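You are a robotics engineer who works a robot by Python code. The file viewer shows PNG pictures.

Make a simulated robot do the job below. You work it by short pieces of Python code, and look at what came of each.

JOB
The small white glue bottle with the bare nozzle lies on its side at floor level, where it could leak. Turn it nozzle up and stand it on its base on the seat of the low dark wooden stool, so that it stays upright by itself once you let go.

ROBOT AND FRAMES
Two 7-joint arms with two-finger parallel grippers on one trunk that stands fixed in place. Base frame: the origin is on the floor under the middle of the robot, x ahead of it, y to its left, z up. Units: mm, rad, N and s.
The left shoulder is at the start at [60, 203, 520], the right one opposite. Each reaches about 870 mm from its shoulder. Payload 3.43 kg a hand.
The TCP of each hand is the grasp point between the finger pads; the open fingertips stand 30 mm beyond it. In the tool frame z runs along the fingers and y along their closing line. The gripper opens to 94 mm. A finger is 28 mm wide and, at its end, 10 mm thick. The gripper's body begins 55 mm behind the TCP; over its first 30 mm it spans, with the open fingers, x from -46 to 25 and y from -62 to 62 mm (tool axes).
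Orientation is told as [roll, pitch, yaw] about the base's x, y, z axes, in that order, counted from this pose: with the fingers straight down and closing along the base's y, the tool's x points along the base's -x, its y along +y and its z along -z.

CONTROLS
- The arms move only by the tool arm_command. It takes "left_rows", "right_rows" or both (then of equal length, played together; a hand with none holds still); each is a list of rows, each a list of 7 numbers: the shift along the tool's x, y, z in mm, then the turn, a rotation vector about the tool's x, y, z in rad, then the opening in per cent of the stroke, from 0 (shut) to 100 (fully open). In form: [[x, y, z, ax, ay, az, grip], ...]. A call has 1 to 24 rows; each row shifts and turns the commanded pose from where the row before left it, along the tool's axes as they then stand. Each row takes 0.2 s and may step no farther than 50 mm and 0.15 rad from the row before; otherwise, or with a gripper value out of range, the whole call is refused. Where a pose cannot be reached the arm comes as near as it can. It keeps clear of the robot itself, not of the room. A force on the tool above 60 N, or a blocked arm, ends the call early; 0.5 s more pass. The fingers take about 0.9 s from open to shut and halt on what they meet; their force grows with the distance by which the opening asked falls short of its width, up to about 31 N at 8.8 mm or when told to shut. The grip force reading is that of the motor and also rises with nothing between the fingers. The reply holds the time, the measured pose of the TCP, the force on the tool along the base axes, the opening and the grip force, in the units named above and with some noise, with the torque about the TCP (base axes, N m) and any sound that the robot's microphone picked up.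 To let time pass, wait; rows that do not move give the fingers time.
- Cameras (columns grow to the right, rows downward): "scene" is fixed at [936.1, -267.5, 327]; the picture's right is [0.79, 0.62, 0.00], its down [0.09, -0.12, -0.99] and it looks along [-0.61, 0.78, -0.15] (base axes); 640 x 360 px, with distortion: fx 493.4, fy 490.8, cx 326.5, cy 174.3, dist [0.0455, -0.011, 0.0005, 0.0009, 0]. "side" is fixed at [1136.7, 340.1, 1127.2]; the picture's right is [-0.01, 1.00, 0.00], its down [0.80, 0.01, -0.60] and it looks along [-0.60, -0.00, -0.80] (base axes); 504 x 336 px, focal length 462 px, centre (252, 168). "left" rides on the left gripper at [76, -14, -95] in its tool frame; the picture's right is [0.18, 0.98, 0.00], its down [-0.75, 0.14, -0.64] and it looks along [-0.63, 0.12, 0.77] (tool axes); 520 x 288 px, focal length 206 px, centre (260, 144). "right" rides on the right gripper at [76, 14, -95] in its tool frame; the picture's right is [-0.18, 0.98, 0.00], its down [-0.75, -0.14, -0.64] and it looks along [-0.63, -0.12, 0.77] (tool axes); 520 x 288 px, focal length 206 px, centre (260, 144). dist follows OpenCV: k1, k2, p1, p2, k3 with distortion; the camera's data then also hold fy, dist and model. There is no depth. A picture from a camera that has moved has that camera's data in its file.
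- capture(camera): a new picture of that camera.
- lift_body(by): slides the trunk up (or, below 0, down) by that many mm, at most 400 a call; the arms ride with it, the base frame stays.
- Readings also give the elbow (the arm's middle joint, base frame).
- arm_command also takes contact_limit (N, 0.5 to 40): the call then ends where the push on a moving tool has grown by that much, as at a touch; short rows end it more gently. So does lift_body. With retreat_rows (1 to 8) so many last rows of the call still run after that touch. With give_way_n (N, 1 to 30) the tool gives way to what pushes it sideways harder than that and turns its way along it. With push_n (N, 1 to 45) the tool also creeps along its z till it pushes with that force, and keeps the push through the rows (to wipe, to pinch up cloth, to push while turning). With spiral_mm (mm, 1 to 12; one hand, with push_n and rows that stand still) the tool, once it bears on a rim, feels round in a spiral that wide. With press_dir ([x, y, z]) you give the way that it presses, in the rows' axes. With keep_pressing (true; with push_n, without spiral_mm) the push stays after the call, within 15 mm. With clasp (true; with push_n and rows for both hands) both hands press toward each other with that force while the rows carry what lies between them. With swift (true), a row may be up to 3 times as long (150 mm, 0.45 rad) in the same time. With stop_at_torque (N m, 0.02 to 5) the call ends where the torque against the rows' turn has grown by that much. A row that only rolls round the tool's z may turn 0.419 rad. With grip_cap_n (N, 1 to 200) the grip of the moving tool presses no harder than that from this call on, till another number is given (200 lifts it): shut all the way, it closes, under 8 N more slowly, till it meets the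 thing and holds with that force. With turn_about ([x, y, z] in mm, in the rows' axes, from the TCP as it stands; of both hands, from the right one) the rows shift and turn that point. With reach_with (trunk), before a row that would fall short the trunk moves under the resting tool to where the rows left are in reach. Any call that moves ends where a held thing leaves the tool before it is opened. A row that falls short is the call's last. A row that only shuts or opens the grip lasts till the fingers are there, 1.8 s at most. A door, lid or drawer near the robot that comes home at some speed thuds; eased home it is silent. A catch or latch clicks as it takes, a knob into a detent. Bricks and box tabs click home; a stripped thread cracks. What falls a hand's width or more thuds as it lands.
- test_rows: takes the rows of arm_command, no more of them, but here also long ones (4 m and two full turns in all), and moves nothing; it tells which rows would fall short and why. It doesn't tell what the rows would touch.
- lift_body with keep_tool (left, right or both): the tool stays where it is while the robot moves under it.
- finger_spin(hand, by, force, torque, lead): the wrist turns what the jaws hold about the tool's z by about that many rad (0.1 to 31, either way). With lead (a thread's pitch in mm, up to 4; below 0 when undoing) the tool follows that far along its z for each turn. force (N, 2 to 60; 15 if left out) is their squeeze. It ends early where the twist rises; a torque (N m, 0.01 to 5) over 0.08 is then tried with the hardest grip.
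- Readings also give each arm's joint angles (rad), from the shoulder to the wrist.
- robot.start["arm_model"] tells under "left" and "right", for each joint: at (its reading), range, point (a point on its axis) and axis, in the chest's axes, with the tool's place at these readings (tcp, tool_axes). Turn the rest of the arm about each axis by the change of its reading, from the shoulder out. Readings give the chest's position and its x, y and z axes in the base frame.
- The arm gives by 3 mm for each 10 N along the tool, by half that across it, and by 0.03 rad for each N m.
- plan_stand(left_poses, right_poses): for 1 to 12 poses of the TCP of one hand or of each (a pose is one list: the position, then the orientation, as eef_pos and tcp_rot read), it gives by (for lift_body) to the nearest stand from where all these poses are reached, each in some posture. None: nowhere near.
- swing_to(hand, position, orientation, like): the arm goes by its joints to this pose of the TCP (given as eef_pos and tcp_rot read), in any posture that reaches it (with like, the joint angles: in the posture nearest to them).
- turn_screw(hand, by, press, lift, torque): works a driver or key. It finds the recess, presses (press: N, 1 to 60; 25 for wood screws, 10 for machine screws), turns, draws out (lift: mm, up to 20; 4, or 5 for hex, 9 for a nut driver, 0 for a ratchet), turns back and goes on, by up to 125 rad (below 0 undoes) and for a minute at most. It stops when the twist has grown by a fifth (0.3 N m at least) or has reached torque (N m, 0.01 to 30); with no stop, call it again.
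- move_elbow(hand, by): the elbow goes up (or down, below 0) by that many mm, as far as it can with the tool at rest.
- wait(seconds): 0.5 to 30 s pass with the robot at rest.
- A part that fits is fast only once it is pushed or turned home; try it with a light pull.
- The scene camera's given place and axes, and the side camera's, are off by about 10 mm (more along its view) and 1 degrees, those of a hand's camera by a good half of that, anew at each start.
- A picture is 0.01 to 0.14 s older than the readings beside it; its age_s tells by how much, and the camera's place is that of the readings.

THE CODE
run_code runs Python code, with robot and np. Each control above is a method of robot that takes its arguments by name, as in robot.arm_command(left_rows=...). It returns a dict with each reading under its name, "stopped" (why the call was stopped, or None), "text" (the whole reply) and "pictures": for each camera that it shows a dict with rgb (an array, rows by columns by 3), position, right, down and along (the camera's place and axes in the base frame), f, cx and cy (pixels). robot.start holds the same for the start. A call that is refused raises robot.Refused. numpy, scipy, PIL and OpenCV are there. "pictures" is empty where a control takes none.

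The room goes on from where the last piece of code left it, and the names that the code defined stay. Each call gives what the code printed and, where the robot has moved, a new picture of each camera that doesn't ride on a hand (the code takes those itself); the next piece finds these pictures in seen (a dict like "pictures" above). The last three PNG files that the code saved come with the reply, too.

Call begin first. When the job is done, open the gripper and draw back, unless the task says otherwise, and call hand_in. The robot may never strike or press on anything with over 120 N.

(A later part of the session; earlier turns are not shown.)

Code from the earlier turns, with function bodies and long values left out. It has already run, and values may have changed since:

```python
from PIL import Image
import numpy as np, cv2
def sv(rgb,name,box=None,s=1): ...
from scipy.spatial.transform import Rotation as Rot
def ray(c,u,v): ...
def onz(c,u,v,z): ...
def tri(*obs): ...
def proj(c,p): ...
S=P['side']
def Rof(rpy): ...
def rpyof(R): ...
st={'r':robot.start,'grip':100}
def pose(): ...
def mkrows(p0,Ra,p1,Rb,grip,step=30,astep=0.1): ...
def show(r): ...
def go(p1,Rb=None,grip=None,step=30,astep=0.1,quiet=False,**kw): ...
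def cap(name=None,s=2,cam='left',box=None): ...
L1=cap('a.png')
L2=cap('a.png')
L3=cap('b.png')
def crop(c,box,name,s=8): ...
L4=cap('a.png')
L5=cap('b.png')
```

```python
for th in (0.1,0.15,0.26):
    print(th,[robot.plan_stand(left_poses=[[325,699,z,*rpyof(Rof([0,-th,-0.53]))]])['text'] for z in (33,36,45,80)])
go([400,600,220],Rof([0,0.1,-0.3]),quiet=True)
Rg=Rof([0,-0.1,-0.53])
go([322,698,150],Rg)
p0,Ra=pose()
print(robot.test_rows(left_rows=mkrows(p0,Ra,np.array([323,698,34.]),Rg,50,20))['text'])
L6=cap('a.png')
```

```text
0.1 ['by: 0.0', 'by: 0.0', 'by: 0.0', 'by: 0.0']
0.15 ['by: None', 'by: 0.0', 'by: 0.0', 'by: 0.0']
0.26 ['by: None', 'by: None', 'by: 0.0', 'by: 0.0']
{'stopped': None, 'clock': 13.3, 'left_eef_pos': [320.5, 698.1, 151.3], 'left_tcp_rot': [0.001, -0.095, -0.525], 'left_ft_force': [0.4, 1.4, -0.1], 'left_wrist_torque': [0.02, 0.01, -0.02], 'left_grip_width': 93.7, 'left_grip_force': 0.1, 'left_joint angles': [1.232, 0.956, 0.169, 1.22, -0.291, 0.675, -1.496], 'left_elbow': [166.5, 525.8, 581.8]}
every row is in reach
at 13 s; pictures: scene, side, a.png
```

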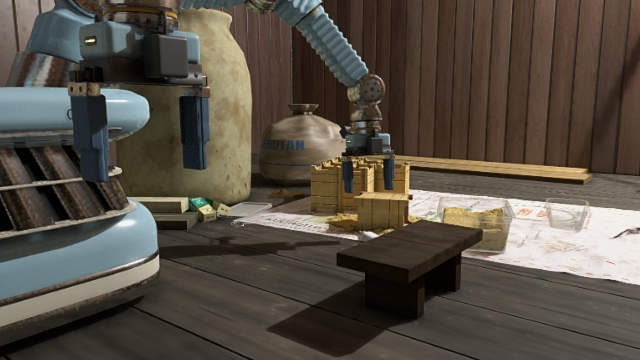

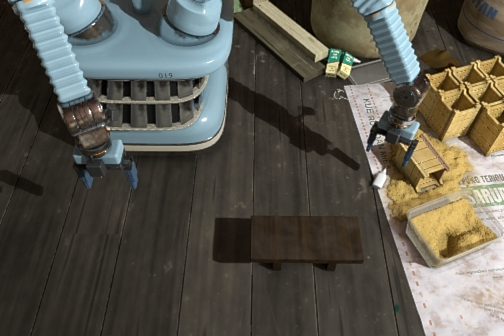

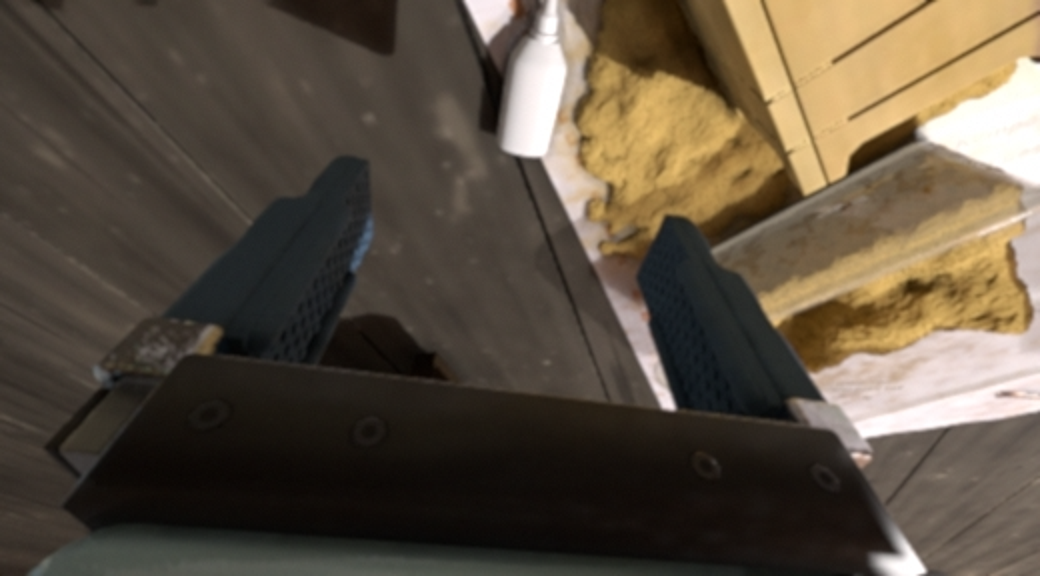

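```python
def settle(t=0.5,quiet=False):
    st['r']=robot.wait(seconds=t)
    if not quiet: show(st['r'])
    return st['r']
settle()
go([323,699,85],Rg,grip=49,step=12)
settle()
L7=cap('a.png')
def overlay(c,name,pts,box=(160,20,380,200),s=5):
    from PIL import ImageDraw
    crop(c,box,name,s)
    im=Image.open(name);d=ImageDraw.Draw(im)
    for p in pts:
        u,v=proj(c,p);x=(u-box[0])*s;y=(v-box[1])*s
        d.ellipse([x-3,y-3,x+3,y+3],fill=(255,0,0))
    im.save(name)
p,R=pose();w=st['r']['left_grip_width']/2
pts=[p+R@np.array([sx*14,sy*w,30]) for sx in(-1,1) for sy in (-1,1)]
overlay(L7,'b.png',pts+[[271,730.5,15],[346,686.5,15],[296,716,15]])
```

```text
{'stopped': None, 'clock': 13.8, 'left_eef_pos': [320.6, 698.0, 151.3], 'left_tcp_rot': [0.002, -0.093, -0.525], 'left_ft_force': [0.2, 0.1, 0.5], 'left_wrist_torque': [-0.01, -0.01, 0.01], 'left_grip_width': 93.7, 'left_grip_force': 0.1, 'left_joint angles': [1.23, 0.956, 0.168, 1.222, -0.293, 0.672, -1.494], 'left_elbow': [167.4, 526.0, 583.5]}
{'stopped': None, 'clock': 15.5, 'left_eef_pos': [324.5, 698.9, 83.9], 'left_tcp_rot': [-0.001, -0.105, -0.533], 'left_ft_force': [-0.2, 0.0, 0.6], 'left_wrist_torque': [0.01, 0.03, -0.02], 'left_grip_width': 46.3, 'left_grip_force': 0.1, 'left_joint angles': [1.237, 1.138, 0.173, 1.058, -0.297, 0.658, -1.531], 'left_elbow': [175.2, 526.4, 519.2]}
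{'stopped': None, 'clock': 16.0, 'left_eef_pos': [324.6, 699.0, 84.2], 'left_tcp_rot': [-0.001, -0.105, -0.533], 'left_ft_force': [-0.6, 0.9, -0.5], 'left_wrist_torque': [0.02, 0.03, 0.01], 'left_grip_width': 46.3, 'left_grip_force': 0.1, 'left_joint angles': [1.237, 1.138, 0.173, 1.058, -0.297, 0.658, -1.531], 'left_elbow': [171.6, 530.2, 521.3]}
at 16 s; pictures: scene, side, a.png, b.png
```

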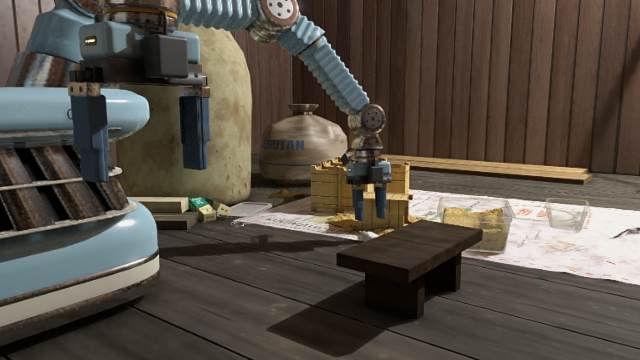

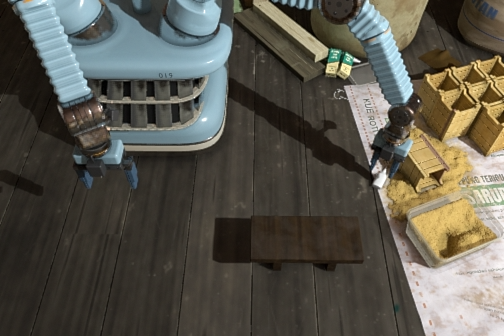

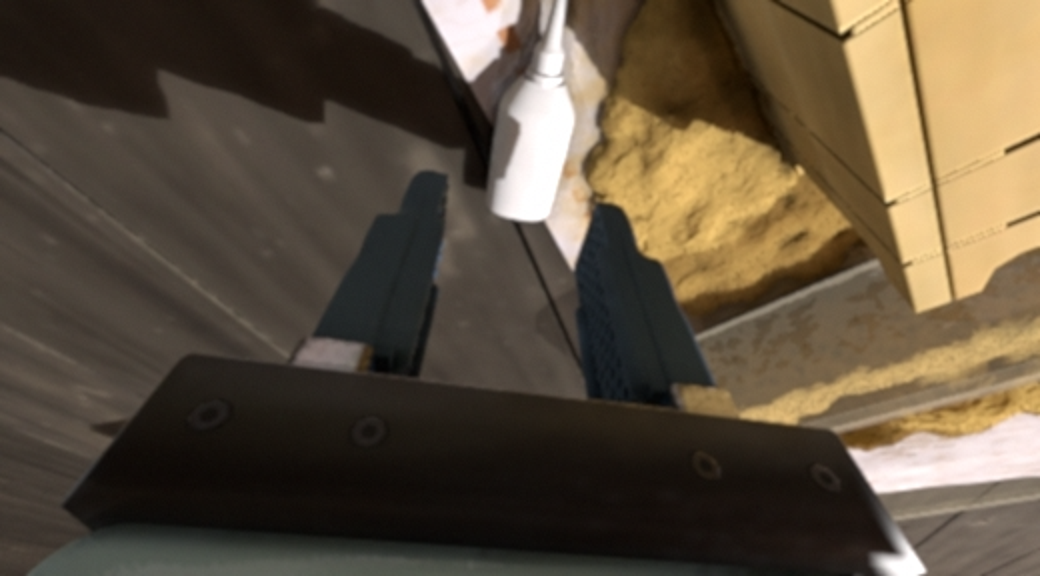

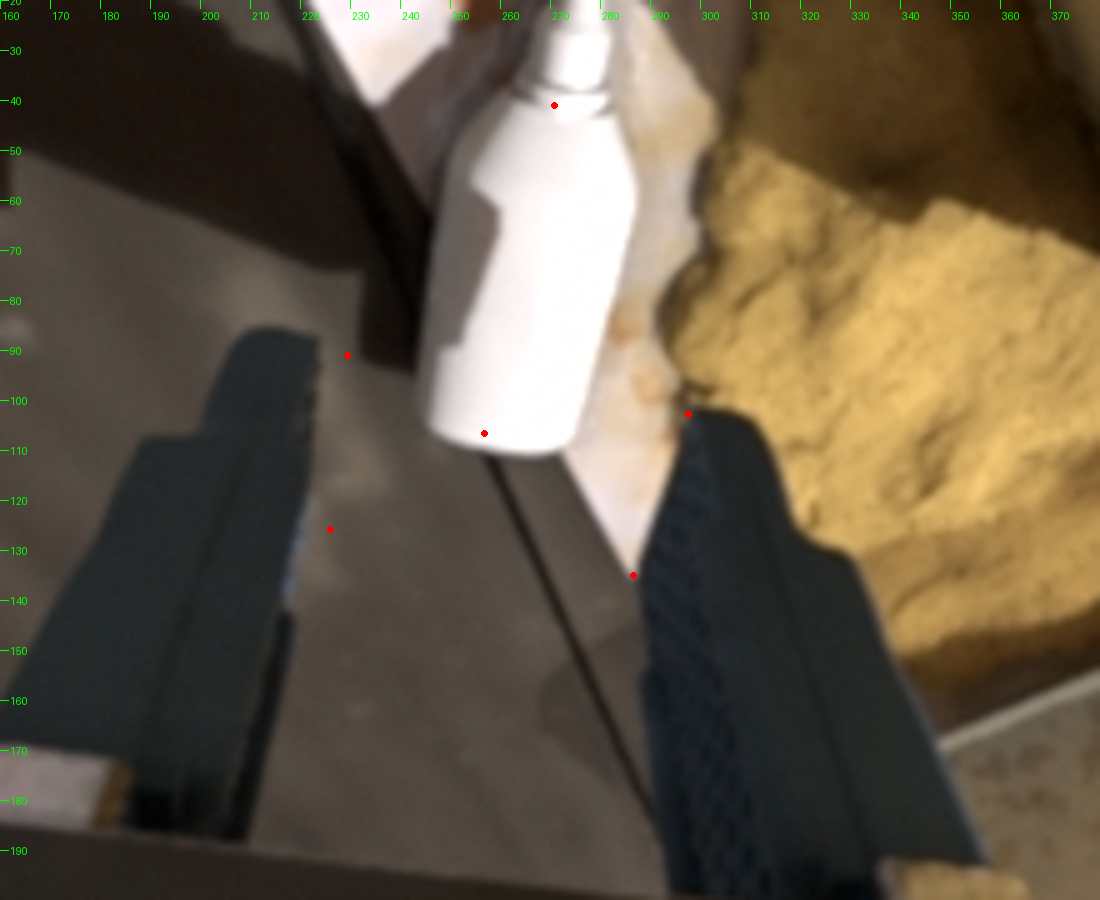

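```python
def totool(q): 
    p,R=pose();return (R.T@(np.array(q)-p)).round(1)
def ontool(c,u,v,zt):
    p,R=pose();o,d=ray(c,u,v);o=R.T@(o-p);d=R.T@d
    return (o+d*(zt-o[2])/d[2]).round(1)
print('fingers',[ontool(L7,u,v,30) for u,v in [(223.5,87),(219,126),(297.5,101.5),(287.5,136)]])
print('bottle',[totool(onz(L7,u,v,15)) for u,v in [(243.5,100),(275.5,105),(249,53),(287.3,59),(273,40),(281,0)]])
print('saw',[totool(onz(L7,u,v,2)) for u,v in [(291,82),(294,95),(298,60)]])
print('box end',tri((L7,919/2,311/2),(L6,806/2,195/2),(L1,823/2,181/2)))
print(tri((L7,886/2,205/2),(L6,767/2,103/2)))
```

```text
fingers [array([ 16.2, -27.2,  30. ]), array([-15.1, -28.3,  30. ]), array([14.9, 22.8, 30. ]), array([-14.8,  24. ,  30. ])]
bottle [array([-12.6, -12.9,  70.9]), array([-12.2,  16.3,  70.9]), array([ 29.1, -14.1,  66.5]), array([30.2, 15.2, 66.4]), array([41.4,  1.5, 65.2]), array([65.4,  1. , 62.7])]
saw [array([ 7.1, 26.7, 81.9]), array([-5.2, 33.3, 83.2]), array([27.2, 26.6, 79.8])]
box end (array([368.1  , 807.033,  89.402]), [0.2, 1.0, 0.9])
(array([320.658, 787.76 ,  91.611]), [0.1, 0.1])
at 16 s; pictures: none, as the robot has not moved
```

```python
def rel(d=(0,0,0),rv=(0,0,0),grip=None,n=1,quiet=False,tail=0,**kw):
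    # d and rv in base axes
    p0,Ra=pose()
    if grip is not None: st['grip']=grip
    Rb=Rot.from_rotvec(rv).as_matrix()@Ra
    d=np.array(d,float)
    rows=mkrows(p0,Ra,p0+d,Rb,st['grip'],max(np.linalg.norm(d)/n+1e-6,1e-3),max(np.linalg.norm(rv)/n+1e-6,1e-3))
    rows+=[[0,0,0,0,0,0,st['grip']]]*tail
    r=robot.arm_command(left_rows=rows,**kw);st['r']=r
    if not quiet or r['stopped']: show(r)
    return r
nn=np.array([-0.862,0.506,0]);mm=np.array([0.506,0.862,0])
rel(2.5*mm+3.5*nn+[0,0,-20],grip=42,n=4)
L8=cap('a.png',3,box=(130,20,400,220))
r=rel([0,0,-16],n=4,contact_limit=4)
L9=cap('b.png',3,box=(130,20,400,220))
sv(cap(cam='scene')['rgb'],'c.png',(290,130,450,270),6)
```

```text
{'stopped': None, 'clock': 17.2, 'left_eef_pos': [322.7, 701.5, 64.8], 'left_tcp_rot': [-0.003, -0.105, -0.533], 'left_ft_force': [0.3, -0.1, 0.1], 'left_wrist_torque': [-0.04, -0.02, -0.02], 'left_grip_width': 39.2, 'left_grip_force': 0.1, 'left_joint angles': [1.243, 1.204, 0.176, 0.976, -0.297, 0.675, -1.55], 'left_elbow': [172.1, 524.9, 494.9]}
{'stopped': None, 'clock': 18.3, 'left_eef_pos': [322.7, 702.0, 48.6], 'left_tcp_rot': [-0.003, -0.105, -0.533], 'left_ft_force': [0.4, 0.7, 0.4], 'left_wrist_torque': [0.03, 0.01, -0.02], 'left_grip_width': 39.2, 'left_grip_force': 0.0, 'left_joint angles': [1.243, 1.253, 0.178, 0.922, -0.297, 0.679, -1.559], 'left_elbow': [176.2, 526.6, 480.8]}
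at 18 s; pictures: scene, side, a.png, b.png, c.png
```

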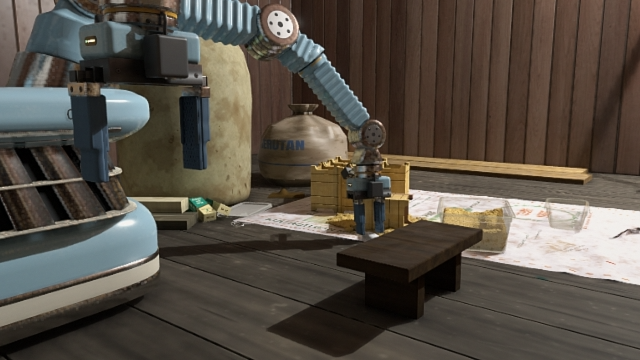

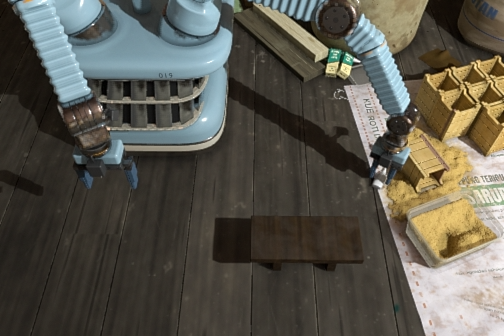

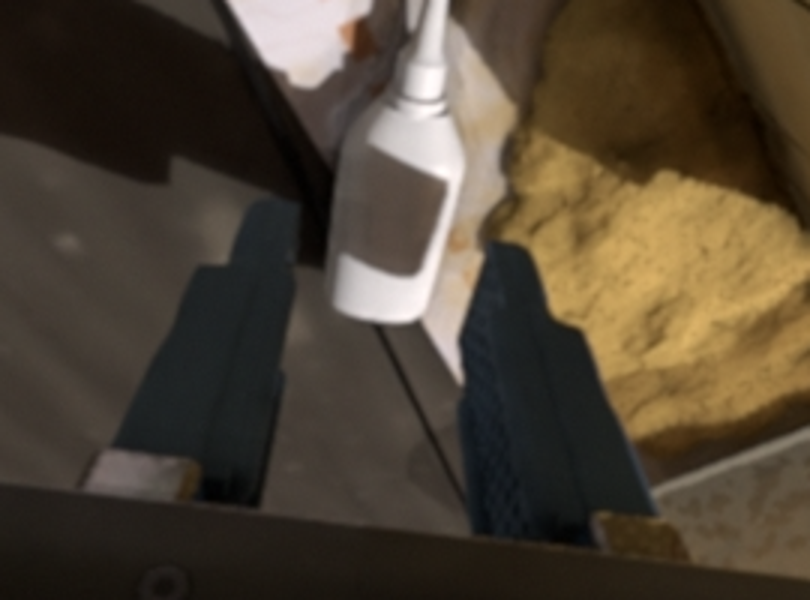

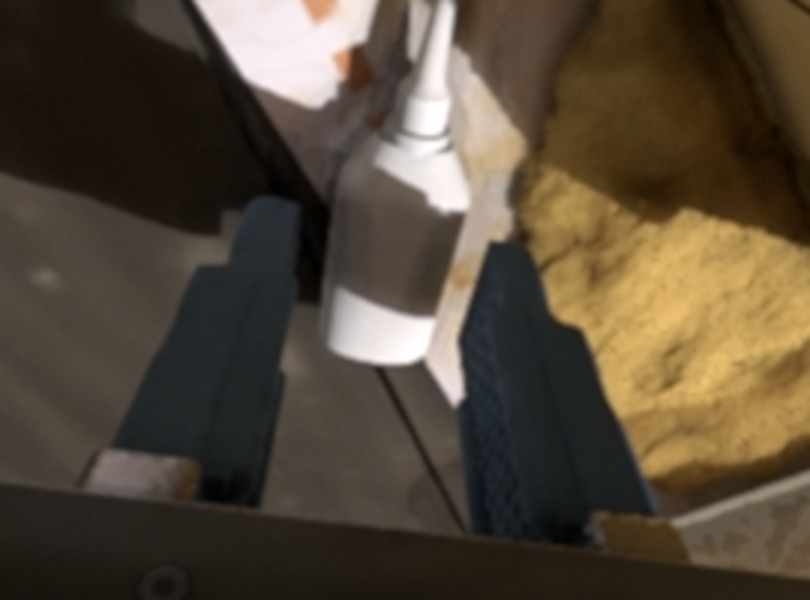

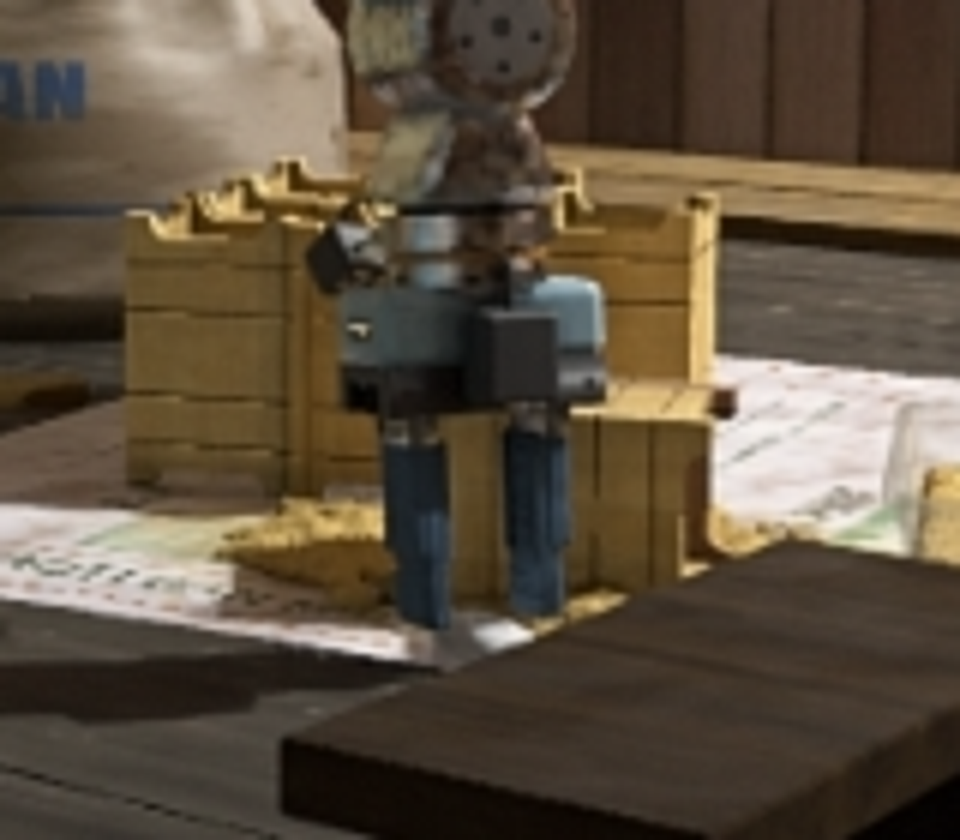

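```python
r=rel([0,0,-13],n=6,contact_limit=3)
settle()
L10=cap('a.png',3,box=(130,20,400,220))
```

```text
{'stopped': None, 'clock': 20.0, 'left_eef_pos': [322.7, 700.4, 36.0], 'left_tcp_rot': [-0.003, -0.105, -0.533], 'left_ft_force': [-0.5, -0.4, 0.7], 'left_wrist_torque': [0.0, 0.02, 0.0], 'left_grip_width': 39.2, 'left_grip_force': 0.1, 'left_joint angles': [1.243, 1.299, 0.18, 0.867, -0.297, 0.688, -1.569], 'left_elbow': [176.4, 523.1, 466.1]}
{'stopped': None, 'clock': 20.7, 'left_eef_pos': [322.6, 700.4, 36.0], 'left_tcp_rot': [-0.003, -0.105, -0.533], 'left_ft_force': [1.1, 0.1, -0.2], 'left_wrist_torque': [-0.01, 0.02, 0.0], 'left_grip_width': 39.2, 'left_grip_force': 0.1, 'left_joint angles': [1.243, 1.299, 0.18, 0.867, -0.297, 0.688, -1.567], 'left_elbow': [176.4, 523.1, 466.1]}
at 21 s; pictures: scene, side, a.png
```

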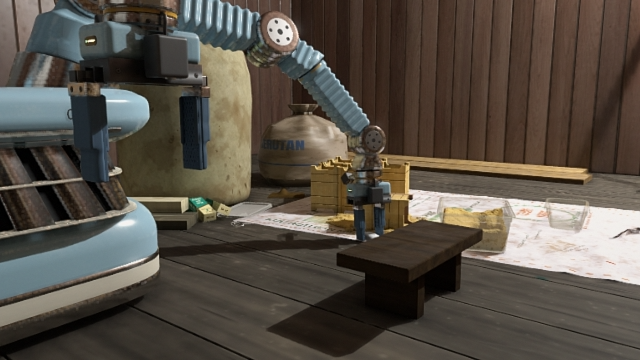

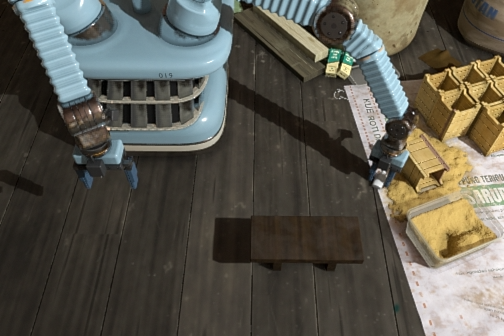

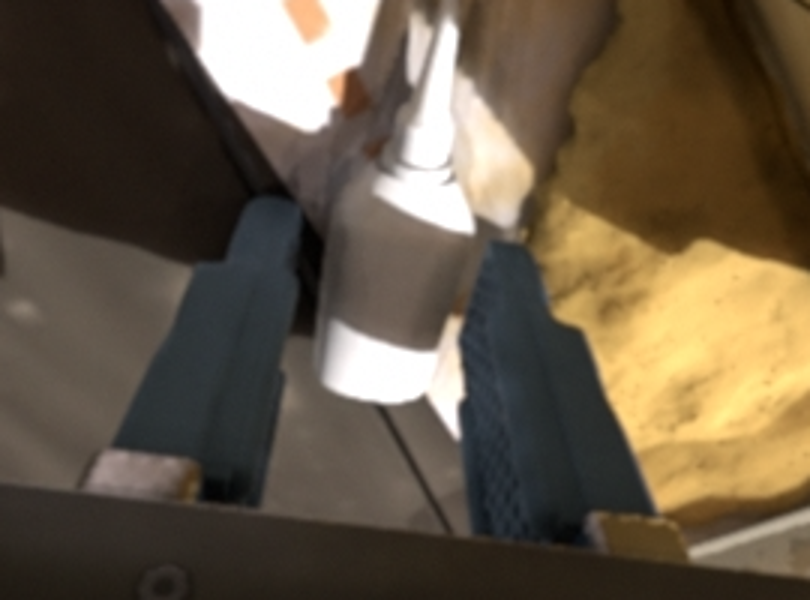

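```python
r=rel([0,0,-1],n=1,contact_limit=3)
st['grip']=0
r=robot.arm_command(left_rows=[[0,0,0,0,0,0,0]]*6,grip_cap_n=7);st['r']=r;show(r)
settle()
pg,Rgm=pose()
L11=cap('a.png',3,box=(130,20,400,220))
```

```text
{'stopped': None, 'clock': 21.3, 'left_eef_pos': [322.8, 703.4, 34.1], 'left_tcp_rot': [-0.003, -0.105, -0.533], 'left_ft_force': [-0.4, 1.3, -0.6], 'left_wrist_torque': [-0.02, -0.03, 0.01], 'left_grip_width': 39.2, 'left_grip_force': 0.0, 'left_joint angles': [1.243, 1.302, 0.18, 0.86, -0.297, 0.689, -1.569], 'left_elbow': [177.0, 523.3, 461.3]}
{'stopped': None, 'clock': 23.7, 'left_eef_pos': [322.6, 703.1, 33.9], 'left_tcp_rot': [-0.001, -0.106, -0.533], 'left_ft_force': [0.8, 0.5, -0.3], 'left_wrist_torque': [-0.02, 0.0, 0.02], 'left_grip_width': 27.9, 'left_grip_force': 8.4, 'left_joint angles': [1.243, 1.302, 0.182, 0.86, -0.297, 0.688, -1.571], 'left_elbow': [177.0, 523.3, 461.3]}
{'stopped': None, 'clock': 24.2, 'left_eef_pos': [322.6, 703.2, 33.9], 'left_tcp_rot': [-0.001, -0.106, -0.533], 'left_ft_force': [-0.7, 0.0, -0.5], 'left_wrist_torque': [0.01, 0.04, 0.0], 'left_grip_width': 27.9, 'left_grip_force': 8.4, 'left_joint angles': [1.243, 1.302, 0.182, 0.86, -0.297, 0.688, -1.571], 'left_elbow': [177.0, 523.3, 461.3]}
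at 24 s; pictures: scene, side, a.png
```

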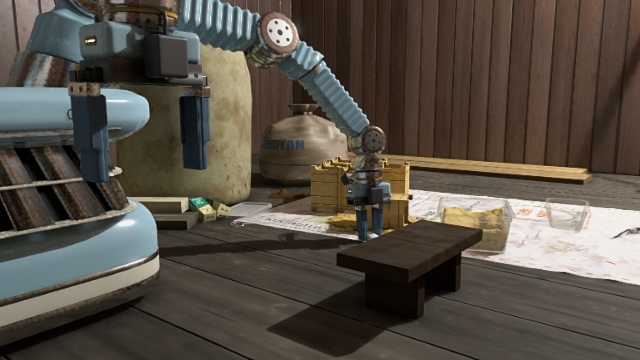

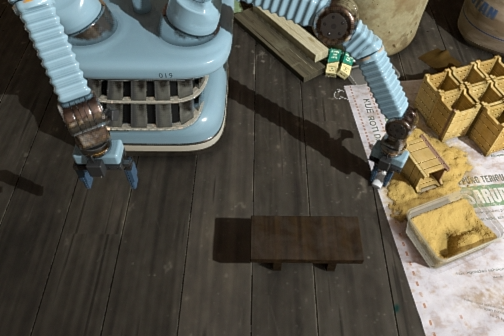

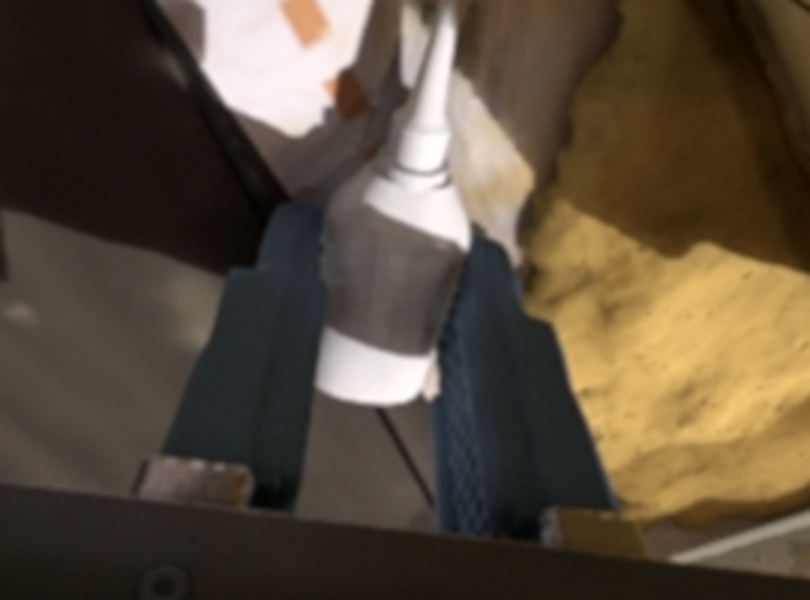

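```python
rel([0,0,20],n=4,quiet=True)
L12=cap('a.png',3,box=(130,20,400,220))
rel([10,-30,120],n=8)
L13=cap('b.png',3,box=(130,20,400,220))
```

```text
{'stopped': None, 'clock': 27.5, 'left_eef_pos': [334.0, 671.2, 174.0], 'left_tcp_rot': [0.001, -0.106, -0.533], 'left_ft_force': [-0.1, 0.1, 1.1], 'left_wrist_torque': [-0.03, 0.01, -0.04], 'left_grip_width': 27.9, 'left_grip_force': 8.2, 'left_joint angles': [1.197, 0.866, 0.162, 1.36, -0.29, 0.63, -1.452], 'left_elbow': [170.6, 517.5, 611.7]}
at 27 s; pictures: scene, side, a.png, b.png
```

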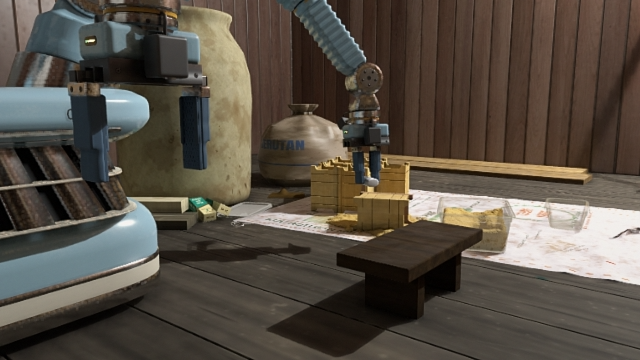

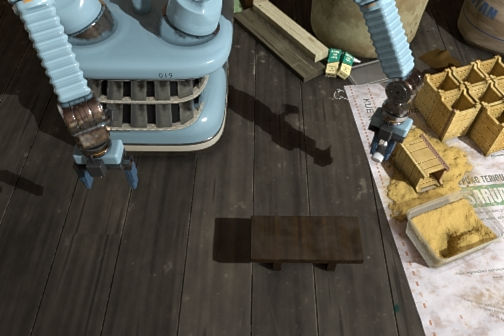

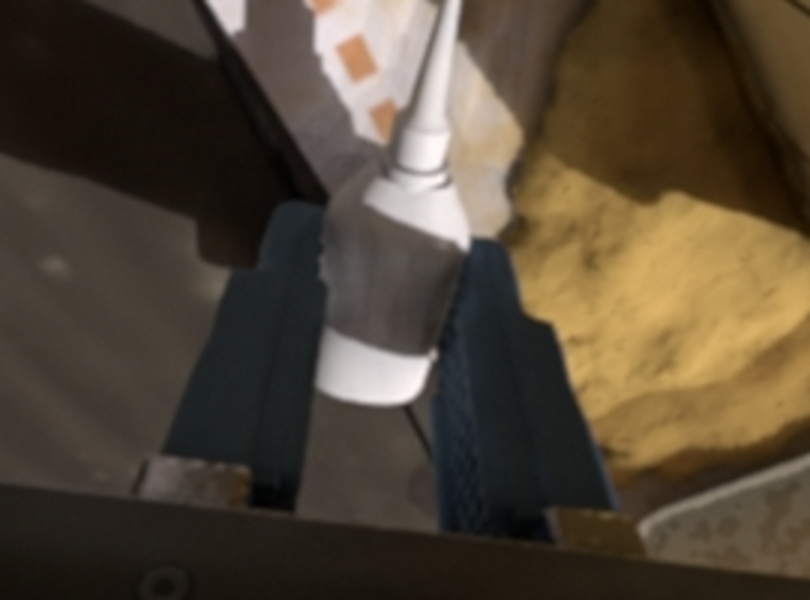

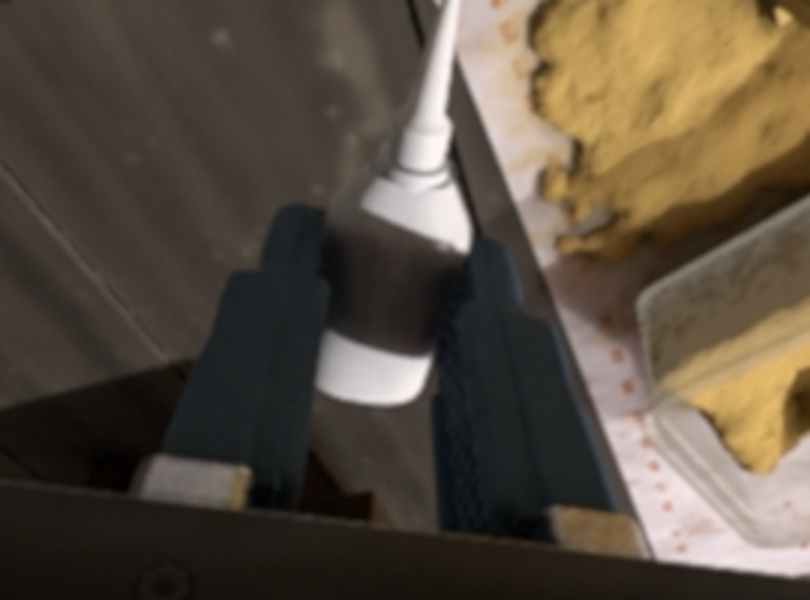

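```python
Rp=Rof([0,-(np.pi/2-0.106),0])
Rm=Rof([0,-0.5,-0.1])
p0,Ra=pose()
pm=np.array([450,560,230.]);pe=np.array([535,465,200.])
rows=mkrows(p0,Ra,pm,Rm,0,20,0.07)+mkrows(pm,Rm,pe,Rp,0,20,0.07)
print(len(rows))
t=robot.test_rows(left_rows=mkrows(p0,Ra,pm,Rm,0,40,0.14)+mkrows(pm,Rm,pe,Rp,0,40,0.14)+mkrows(pe,Rp,np.array([541,460,124.]),Rp,0,40))
print(t['text'])
if 'every row is in reach' in t['text']:
    go(pm,Rm,step=20,astep=0.07)
    go(pe,Rp,step=20,astep=0.07)
    settle()
    L14=cap('a.png',2)
    C1=cap(cam='scene');sv(C1['rgb'],'b.png',(260,100,480,320),5)
```

```text
23
every row is in reach
{'stopped': None, 'clock': 29.7, 'left_eef_pos': [448.3, 560.8, 229.3], 'left_tcp_rot': [-0.002, -0.498, -0.098], 'left_ft_force': [0.1, -0.1, 0.0], 'left_wrist_torque': [-0.01, 0.01, 0.01], 'left_grip_width': 27.9, 'left_grip_force': 8.5, 'left_joint angles': [1.203, 0.721, 0.384, 1.749, 0.016, 0.188, -1.178], 'left_elbow': [162.5, 496.7, 661.0]}
{'stopped': None, 'clock': 33.1, 'left_eef_pos': [535.2, 464.6, 201.4], 'left_tcp_rot': [0.032, -1.463, -0.034], 'left_ft_force': [-0.5, -0.2, -0.9], 'left_wrist_torque': [0.0, 0.02, -0.03], 'left_grip_width': 28.0, 'left_grip_force': 8.1, 'left_joint angles': [1.815, 1.958, 1.372, 1.756, -0.735, -0.04, -1.609], 'left_elbow': [15.0, 449.2, 285.2]}
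{'stopped': None, 'clock': 33.6, 'left_eef_pos': [535.2, 464.6, 201.4], 'left_tcp_rot': [0.032, -1.463, -0.034], 'left_ft_force': [-0.3, 0.2, -0.5], 'left_wrist_torque': [0.02, -0.04, 0.0], 'left_grip_width': 28.0, 'left_grip_force': 8.1, 'left_joint angles': [1.815, 1.958, 1.372, 1.756, -0.735, -0.038, -1.609], 'left_elbow': [15.0, 449.2, 285.2]}
at 34 s; pictures: scene, side, a.png, b.png
```

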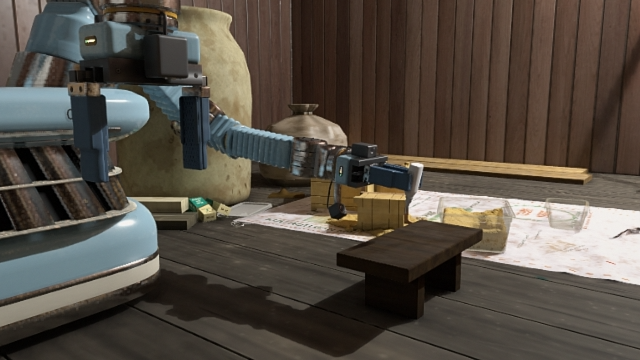

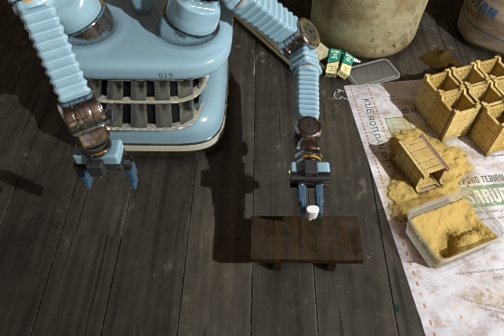

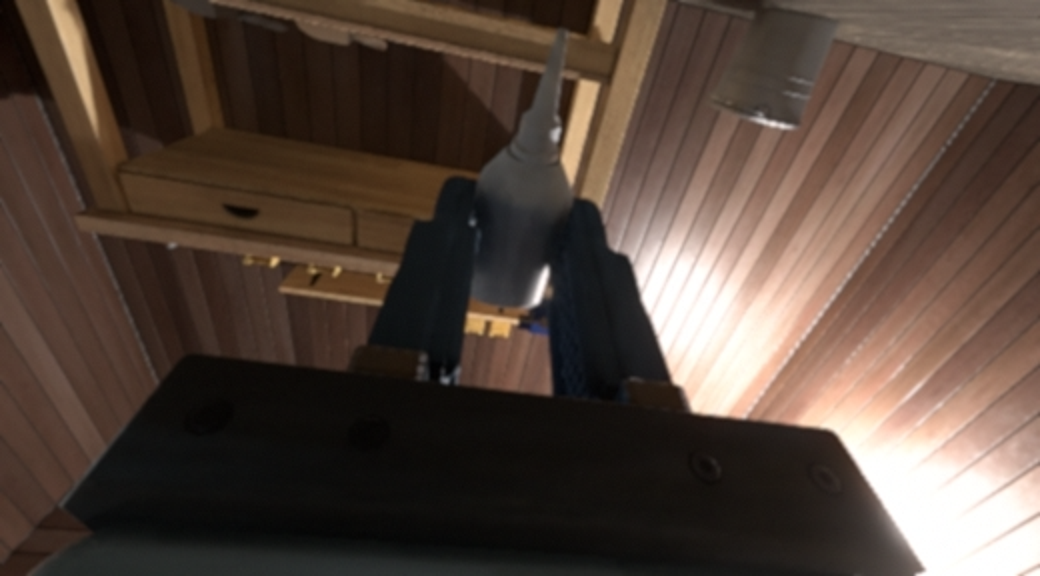

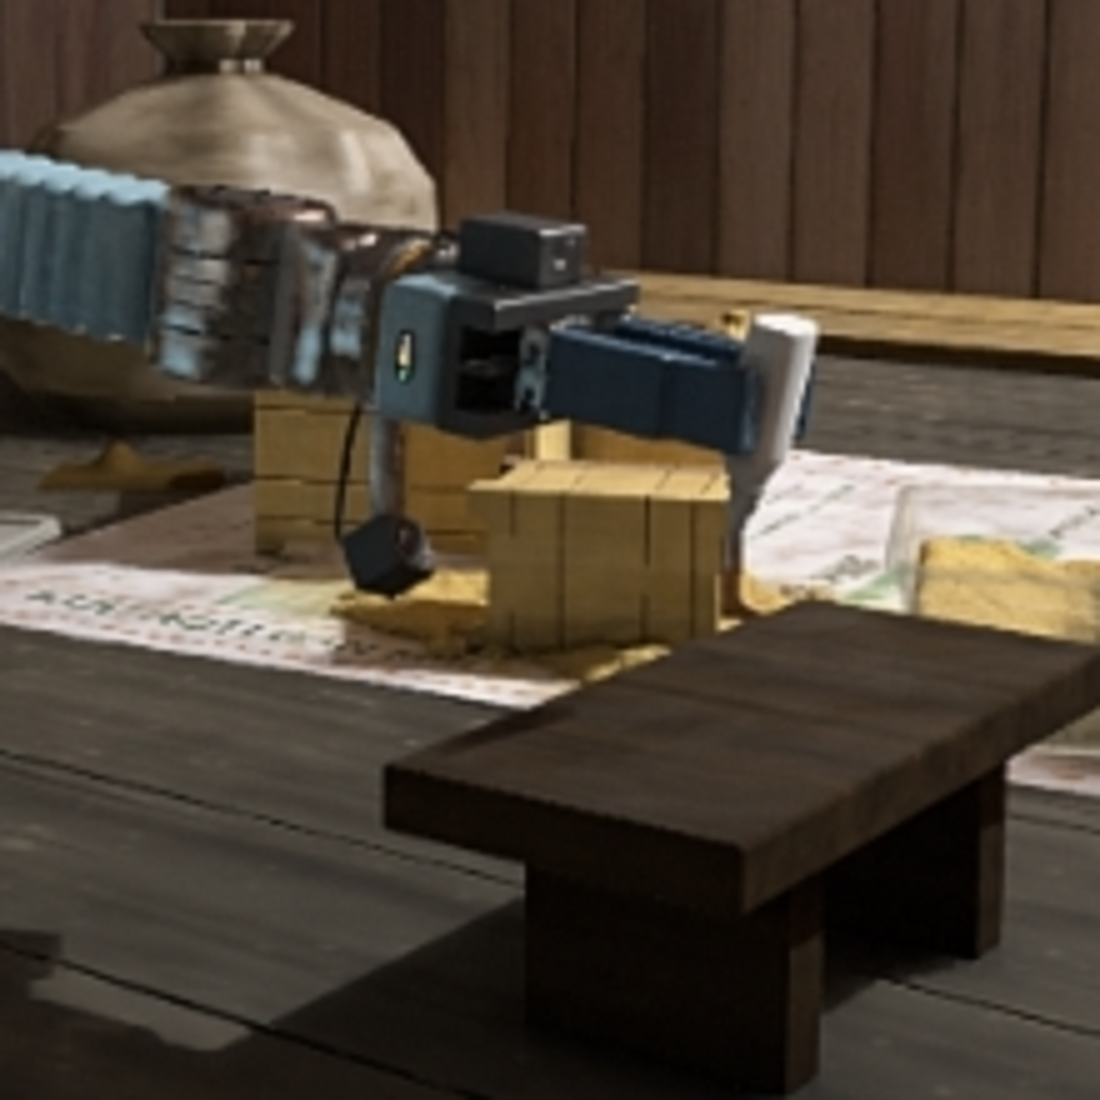

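```python
rows=[[0,0,0,0,0,-np.pi/8,0]]*8
r=robot.arm_command(left_rows=rows);st['r']=r;show(r);print(r['text'])
p,R=pose();print(R)
L15=cap('a.png',2)
C1=cap(cam='scene');sv(C1['rgb'],'b.png',(260,100,480,320),5)
```

```text
{'stopped': None, 'clock': 35.6, 'left_eef_pos': [535.9, 465.7, 201.1], 'left_tcp_rot': [0.066, 1.465, -3.076], 'left_ft_force': [0.6, 0.1, 0.5], 'left_wrist_torque': [0.0, -0.02, 0.0], 'left_grip_width': 28.0, 'left_grip_force': 8.4, 'left_joint angles': [1.827, 2.005, 1.41, 1.752, 0.775, -0.033, -0.005], 'left_elbow': [17.0, 442.8, 275.3]}
clock: 35.6
left_eef_pos: [535.9, 465.7, 201.1]
left_tcp_rot: [0.066, 1.465, -3.076]
left_ft_force: [0.6, 0.1, 0.5]
left_wrist_torque: [0.0, -0.02, 0.0]
left_grip_width: 28.0
left_grip_force: 8.4
left_joint angles: [1.827, 2.005, 1.41, 1.752, 0.775, -0.033, -0.005]
left_elbow: [17.0, 442.8, 275.3]
right_eef_pos: [525.6, -0.7, 290.3]
right_tcp_rot: [-0.003, 0.002, 0.001]
right_ft_force: [1.3, 0.0, 0.3]
right_wrist_torque: [0.01, -0.02, 0.01]
right_grip_width: 94.2
right_grip_force: 0.0
right_joint angles: [-0.564, 0.997, -0.269, 1.625, -0.154, 0.682, 0.527]
right_elbow: [322.5, -109.8, 719.1]
left joints allow a turn about the tool's z of: [6.283, -3.665]
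trunk travel left (down, up): [-75.0, 175.0]
chest position: [0.7, 1.4, 519.2]
chest axes: [[1.0, 0.0, -0.0022], [0.0, 1.0, -0.0017], [0.0022, 0.0017, 1.0]]
[[ 0.105 -0.     0.994]
 [ 0.007 -1.    -0.001]
 [ 0.994  0.007 -0.105]]
at 36 s; pictures: scene, side, a.png, b.png
```

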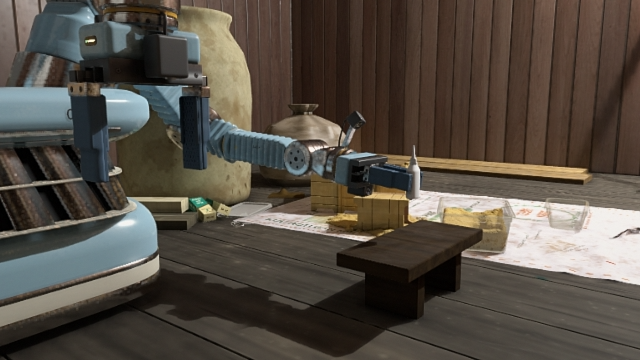

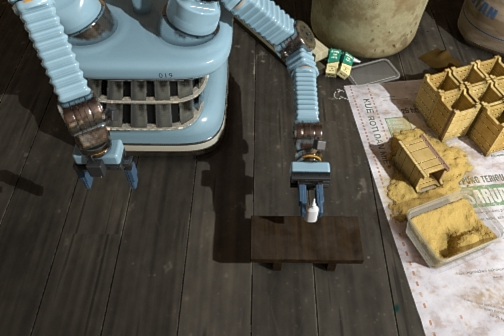

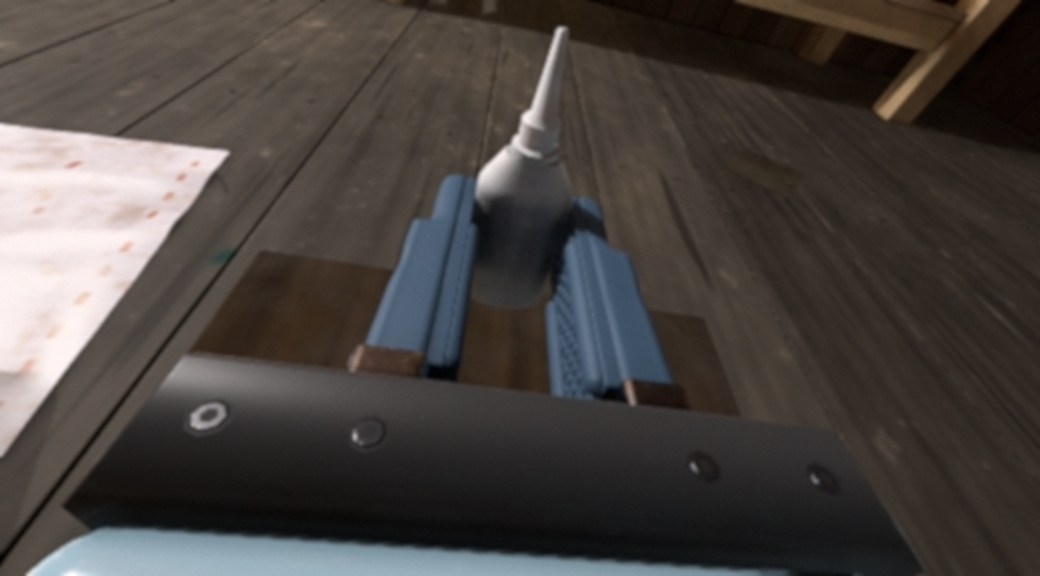

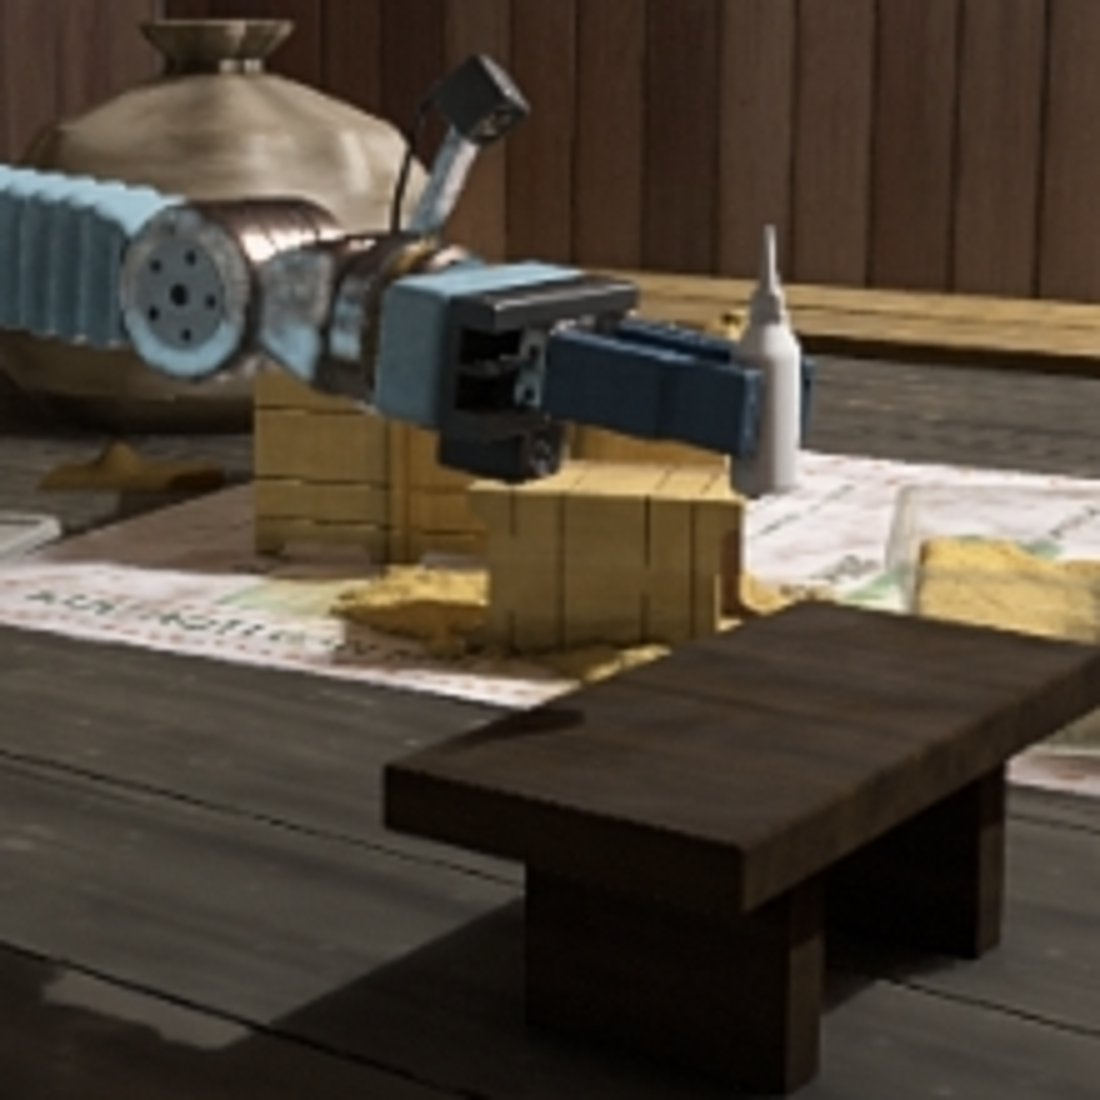

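```python
print('jar front',onz(S,375,58,0),onz(S,315,35,0),'timber',onz(S,305,80,0),onz(S,325,50,50))
r=robot.move_elbow(hand='left',by=120);st['r']=r;show(r)
th=0.106
Rp=np.array([[np.sin(th),0,np.cos(th)],[0,-1,0],[np.cos(th),0,-np.sin(th)]])
p0,Ra=pose()
t=robot.test_rows(left_rows=mkrows(p0,Ra,np.array([541,460,122.]),Rp,0,10));print(t['text'])
if 'every row is in reach' in t['text']:
    go([541,460,150],Rp,step=8,contact_limit=4)
    settle();print(pose()[1])
    L16=cap('a.png',2)
    C2=cap(cam='scene');sv(C2['rgb'],'b.png',(300,140,490,300),6)
```

```text
jar front [-236.14   790.621    0.   ] [-372.669  576.756    0.   ] timber [-113.717  521.394    0.   ] [-218.521  595.956   50.   ]
{'stopped': None, 'clock': 38.0, 'left_eef_pos': [536.0, 465.6, 201.1], 'left_tcp_rot': [-0.003, 1.465, 3.136], 'left_ft_force': [-0.5, 0.4, -0.9], 'left_wrist_torque': [-0.01, 0.0, -0.03], 'left_grip_width': 28.0, 'left_grip_force': 8.1, 'left_joint angles': [1.822, 1.991, 1.396, 1.749, 0.379, -0.021, 0.394], 'left_elbow': [20.2, 441.6, 278.8]}
every row is in reach
{'stopped': None, 'clock': 40.5, 'left_eef_pos': [541.3, 460.5, 150.1], 'left_tcp_rot': [-0.004, 1.466, 3.134], 'left_ft_force': [0.1, 0.1, -0.6], 'left_wrist_torque': [-0.02, -0.02, -0.02], 'left_grip_width': 28.0, 'left_grip_force': 8.3, 'left_joint angles': [1.784, 2.061, 1.368, 1.597, 0.347, 0.091, 0.36], 'left_elbow': [32.7, 426.7, 260.4]}
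{'stopped': None, 'clock': 41.0, 'left_eef_pos': [541.2, 460.6, 150.1], 'left_tcp_rot': [-0.004, 1.465, 3.136], 'left_ft_force': [0.4, 0.0, -0.1], 'left_wrist_torque': [0.0, 0.01, 0.0], 'left_grip_width': 28.0, 'left_grip_force': 8.4, 'left_joint angles': [1.784, 2.061, 1.368, 1.597, 0.347, 0.091, 0.36], 'left_elbow': [32.7, 426.7, 260.4]}
[[ 0.106 -0.002  0.994]
 [-0.001 -1.    -0.002]
 [ 0.994 -0.    -0.106]]
at 41 s; pictures: scene, side, a.png, b.png
```

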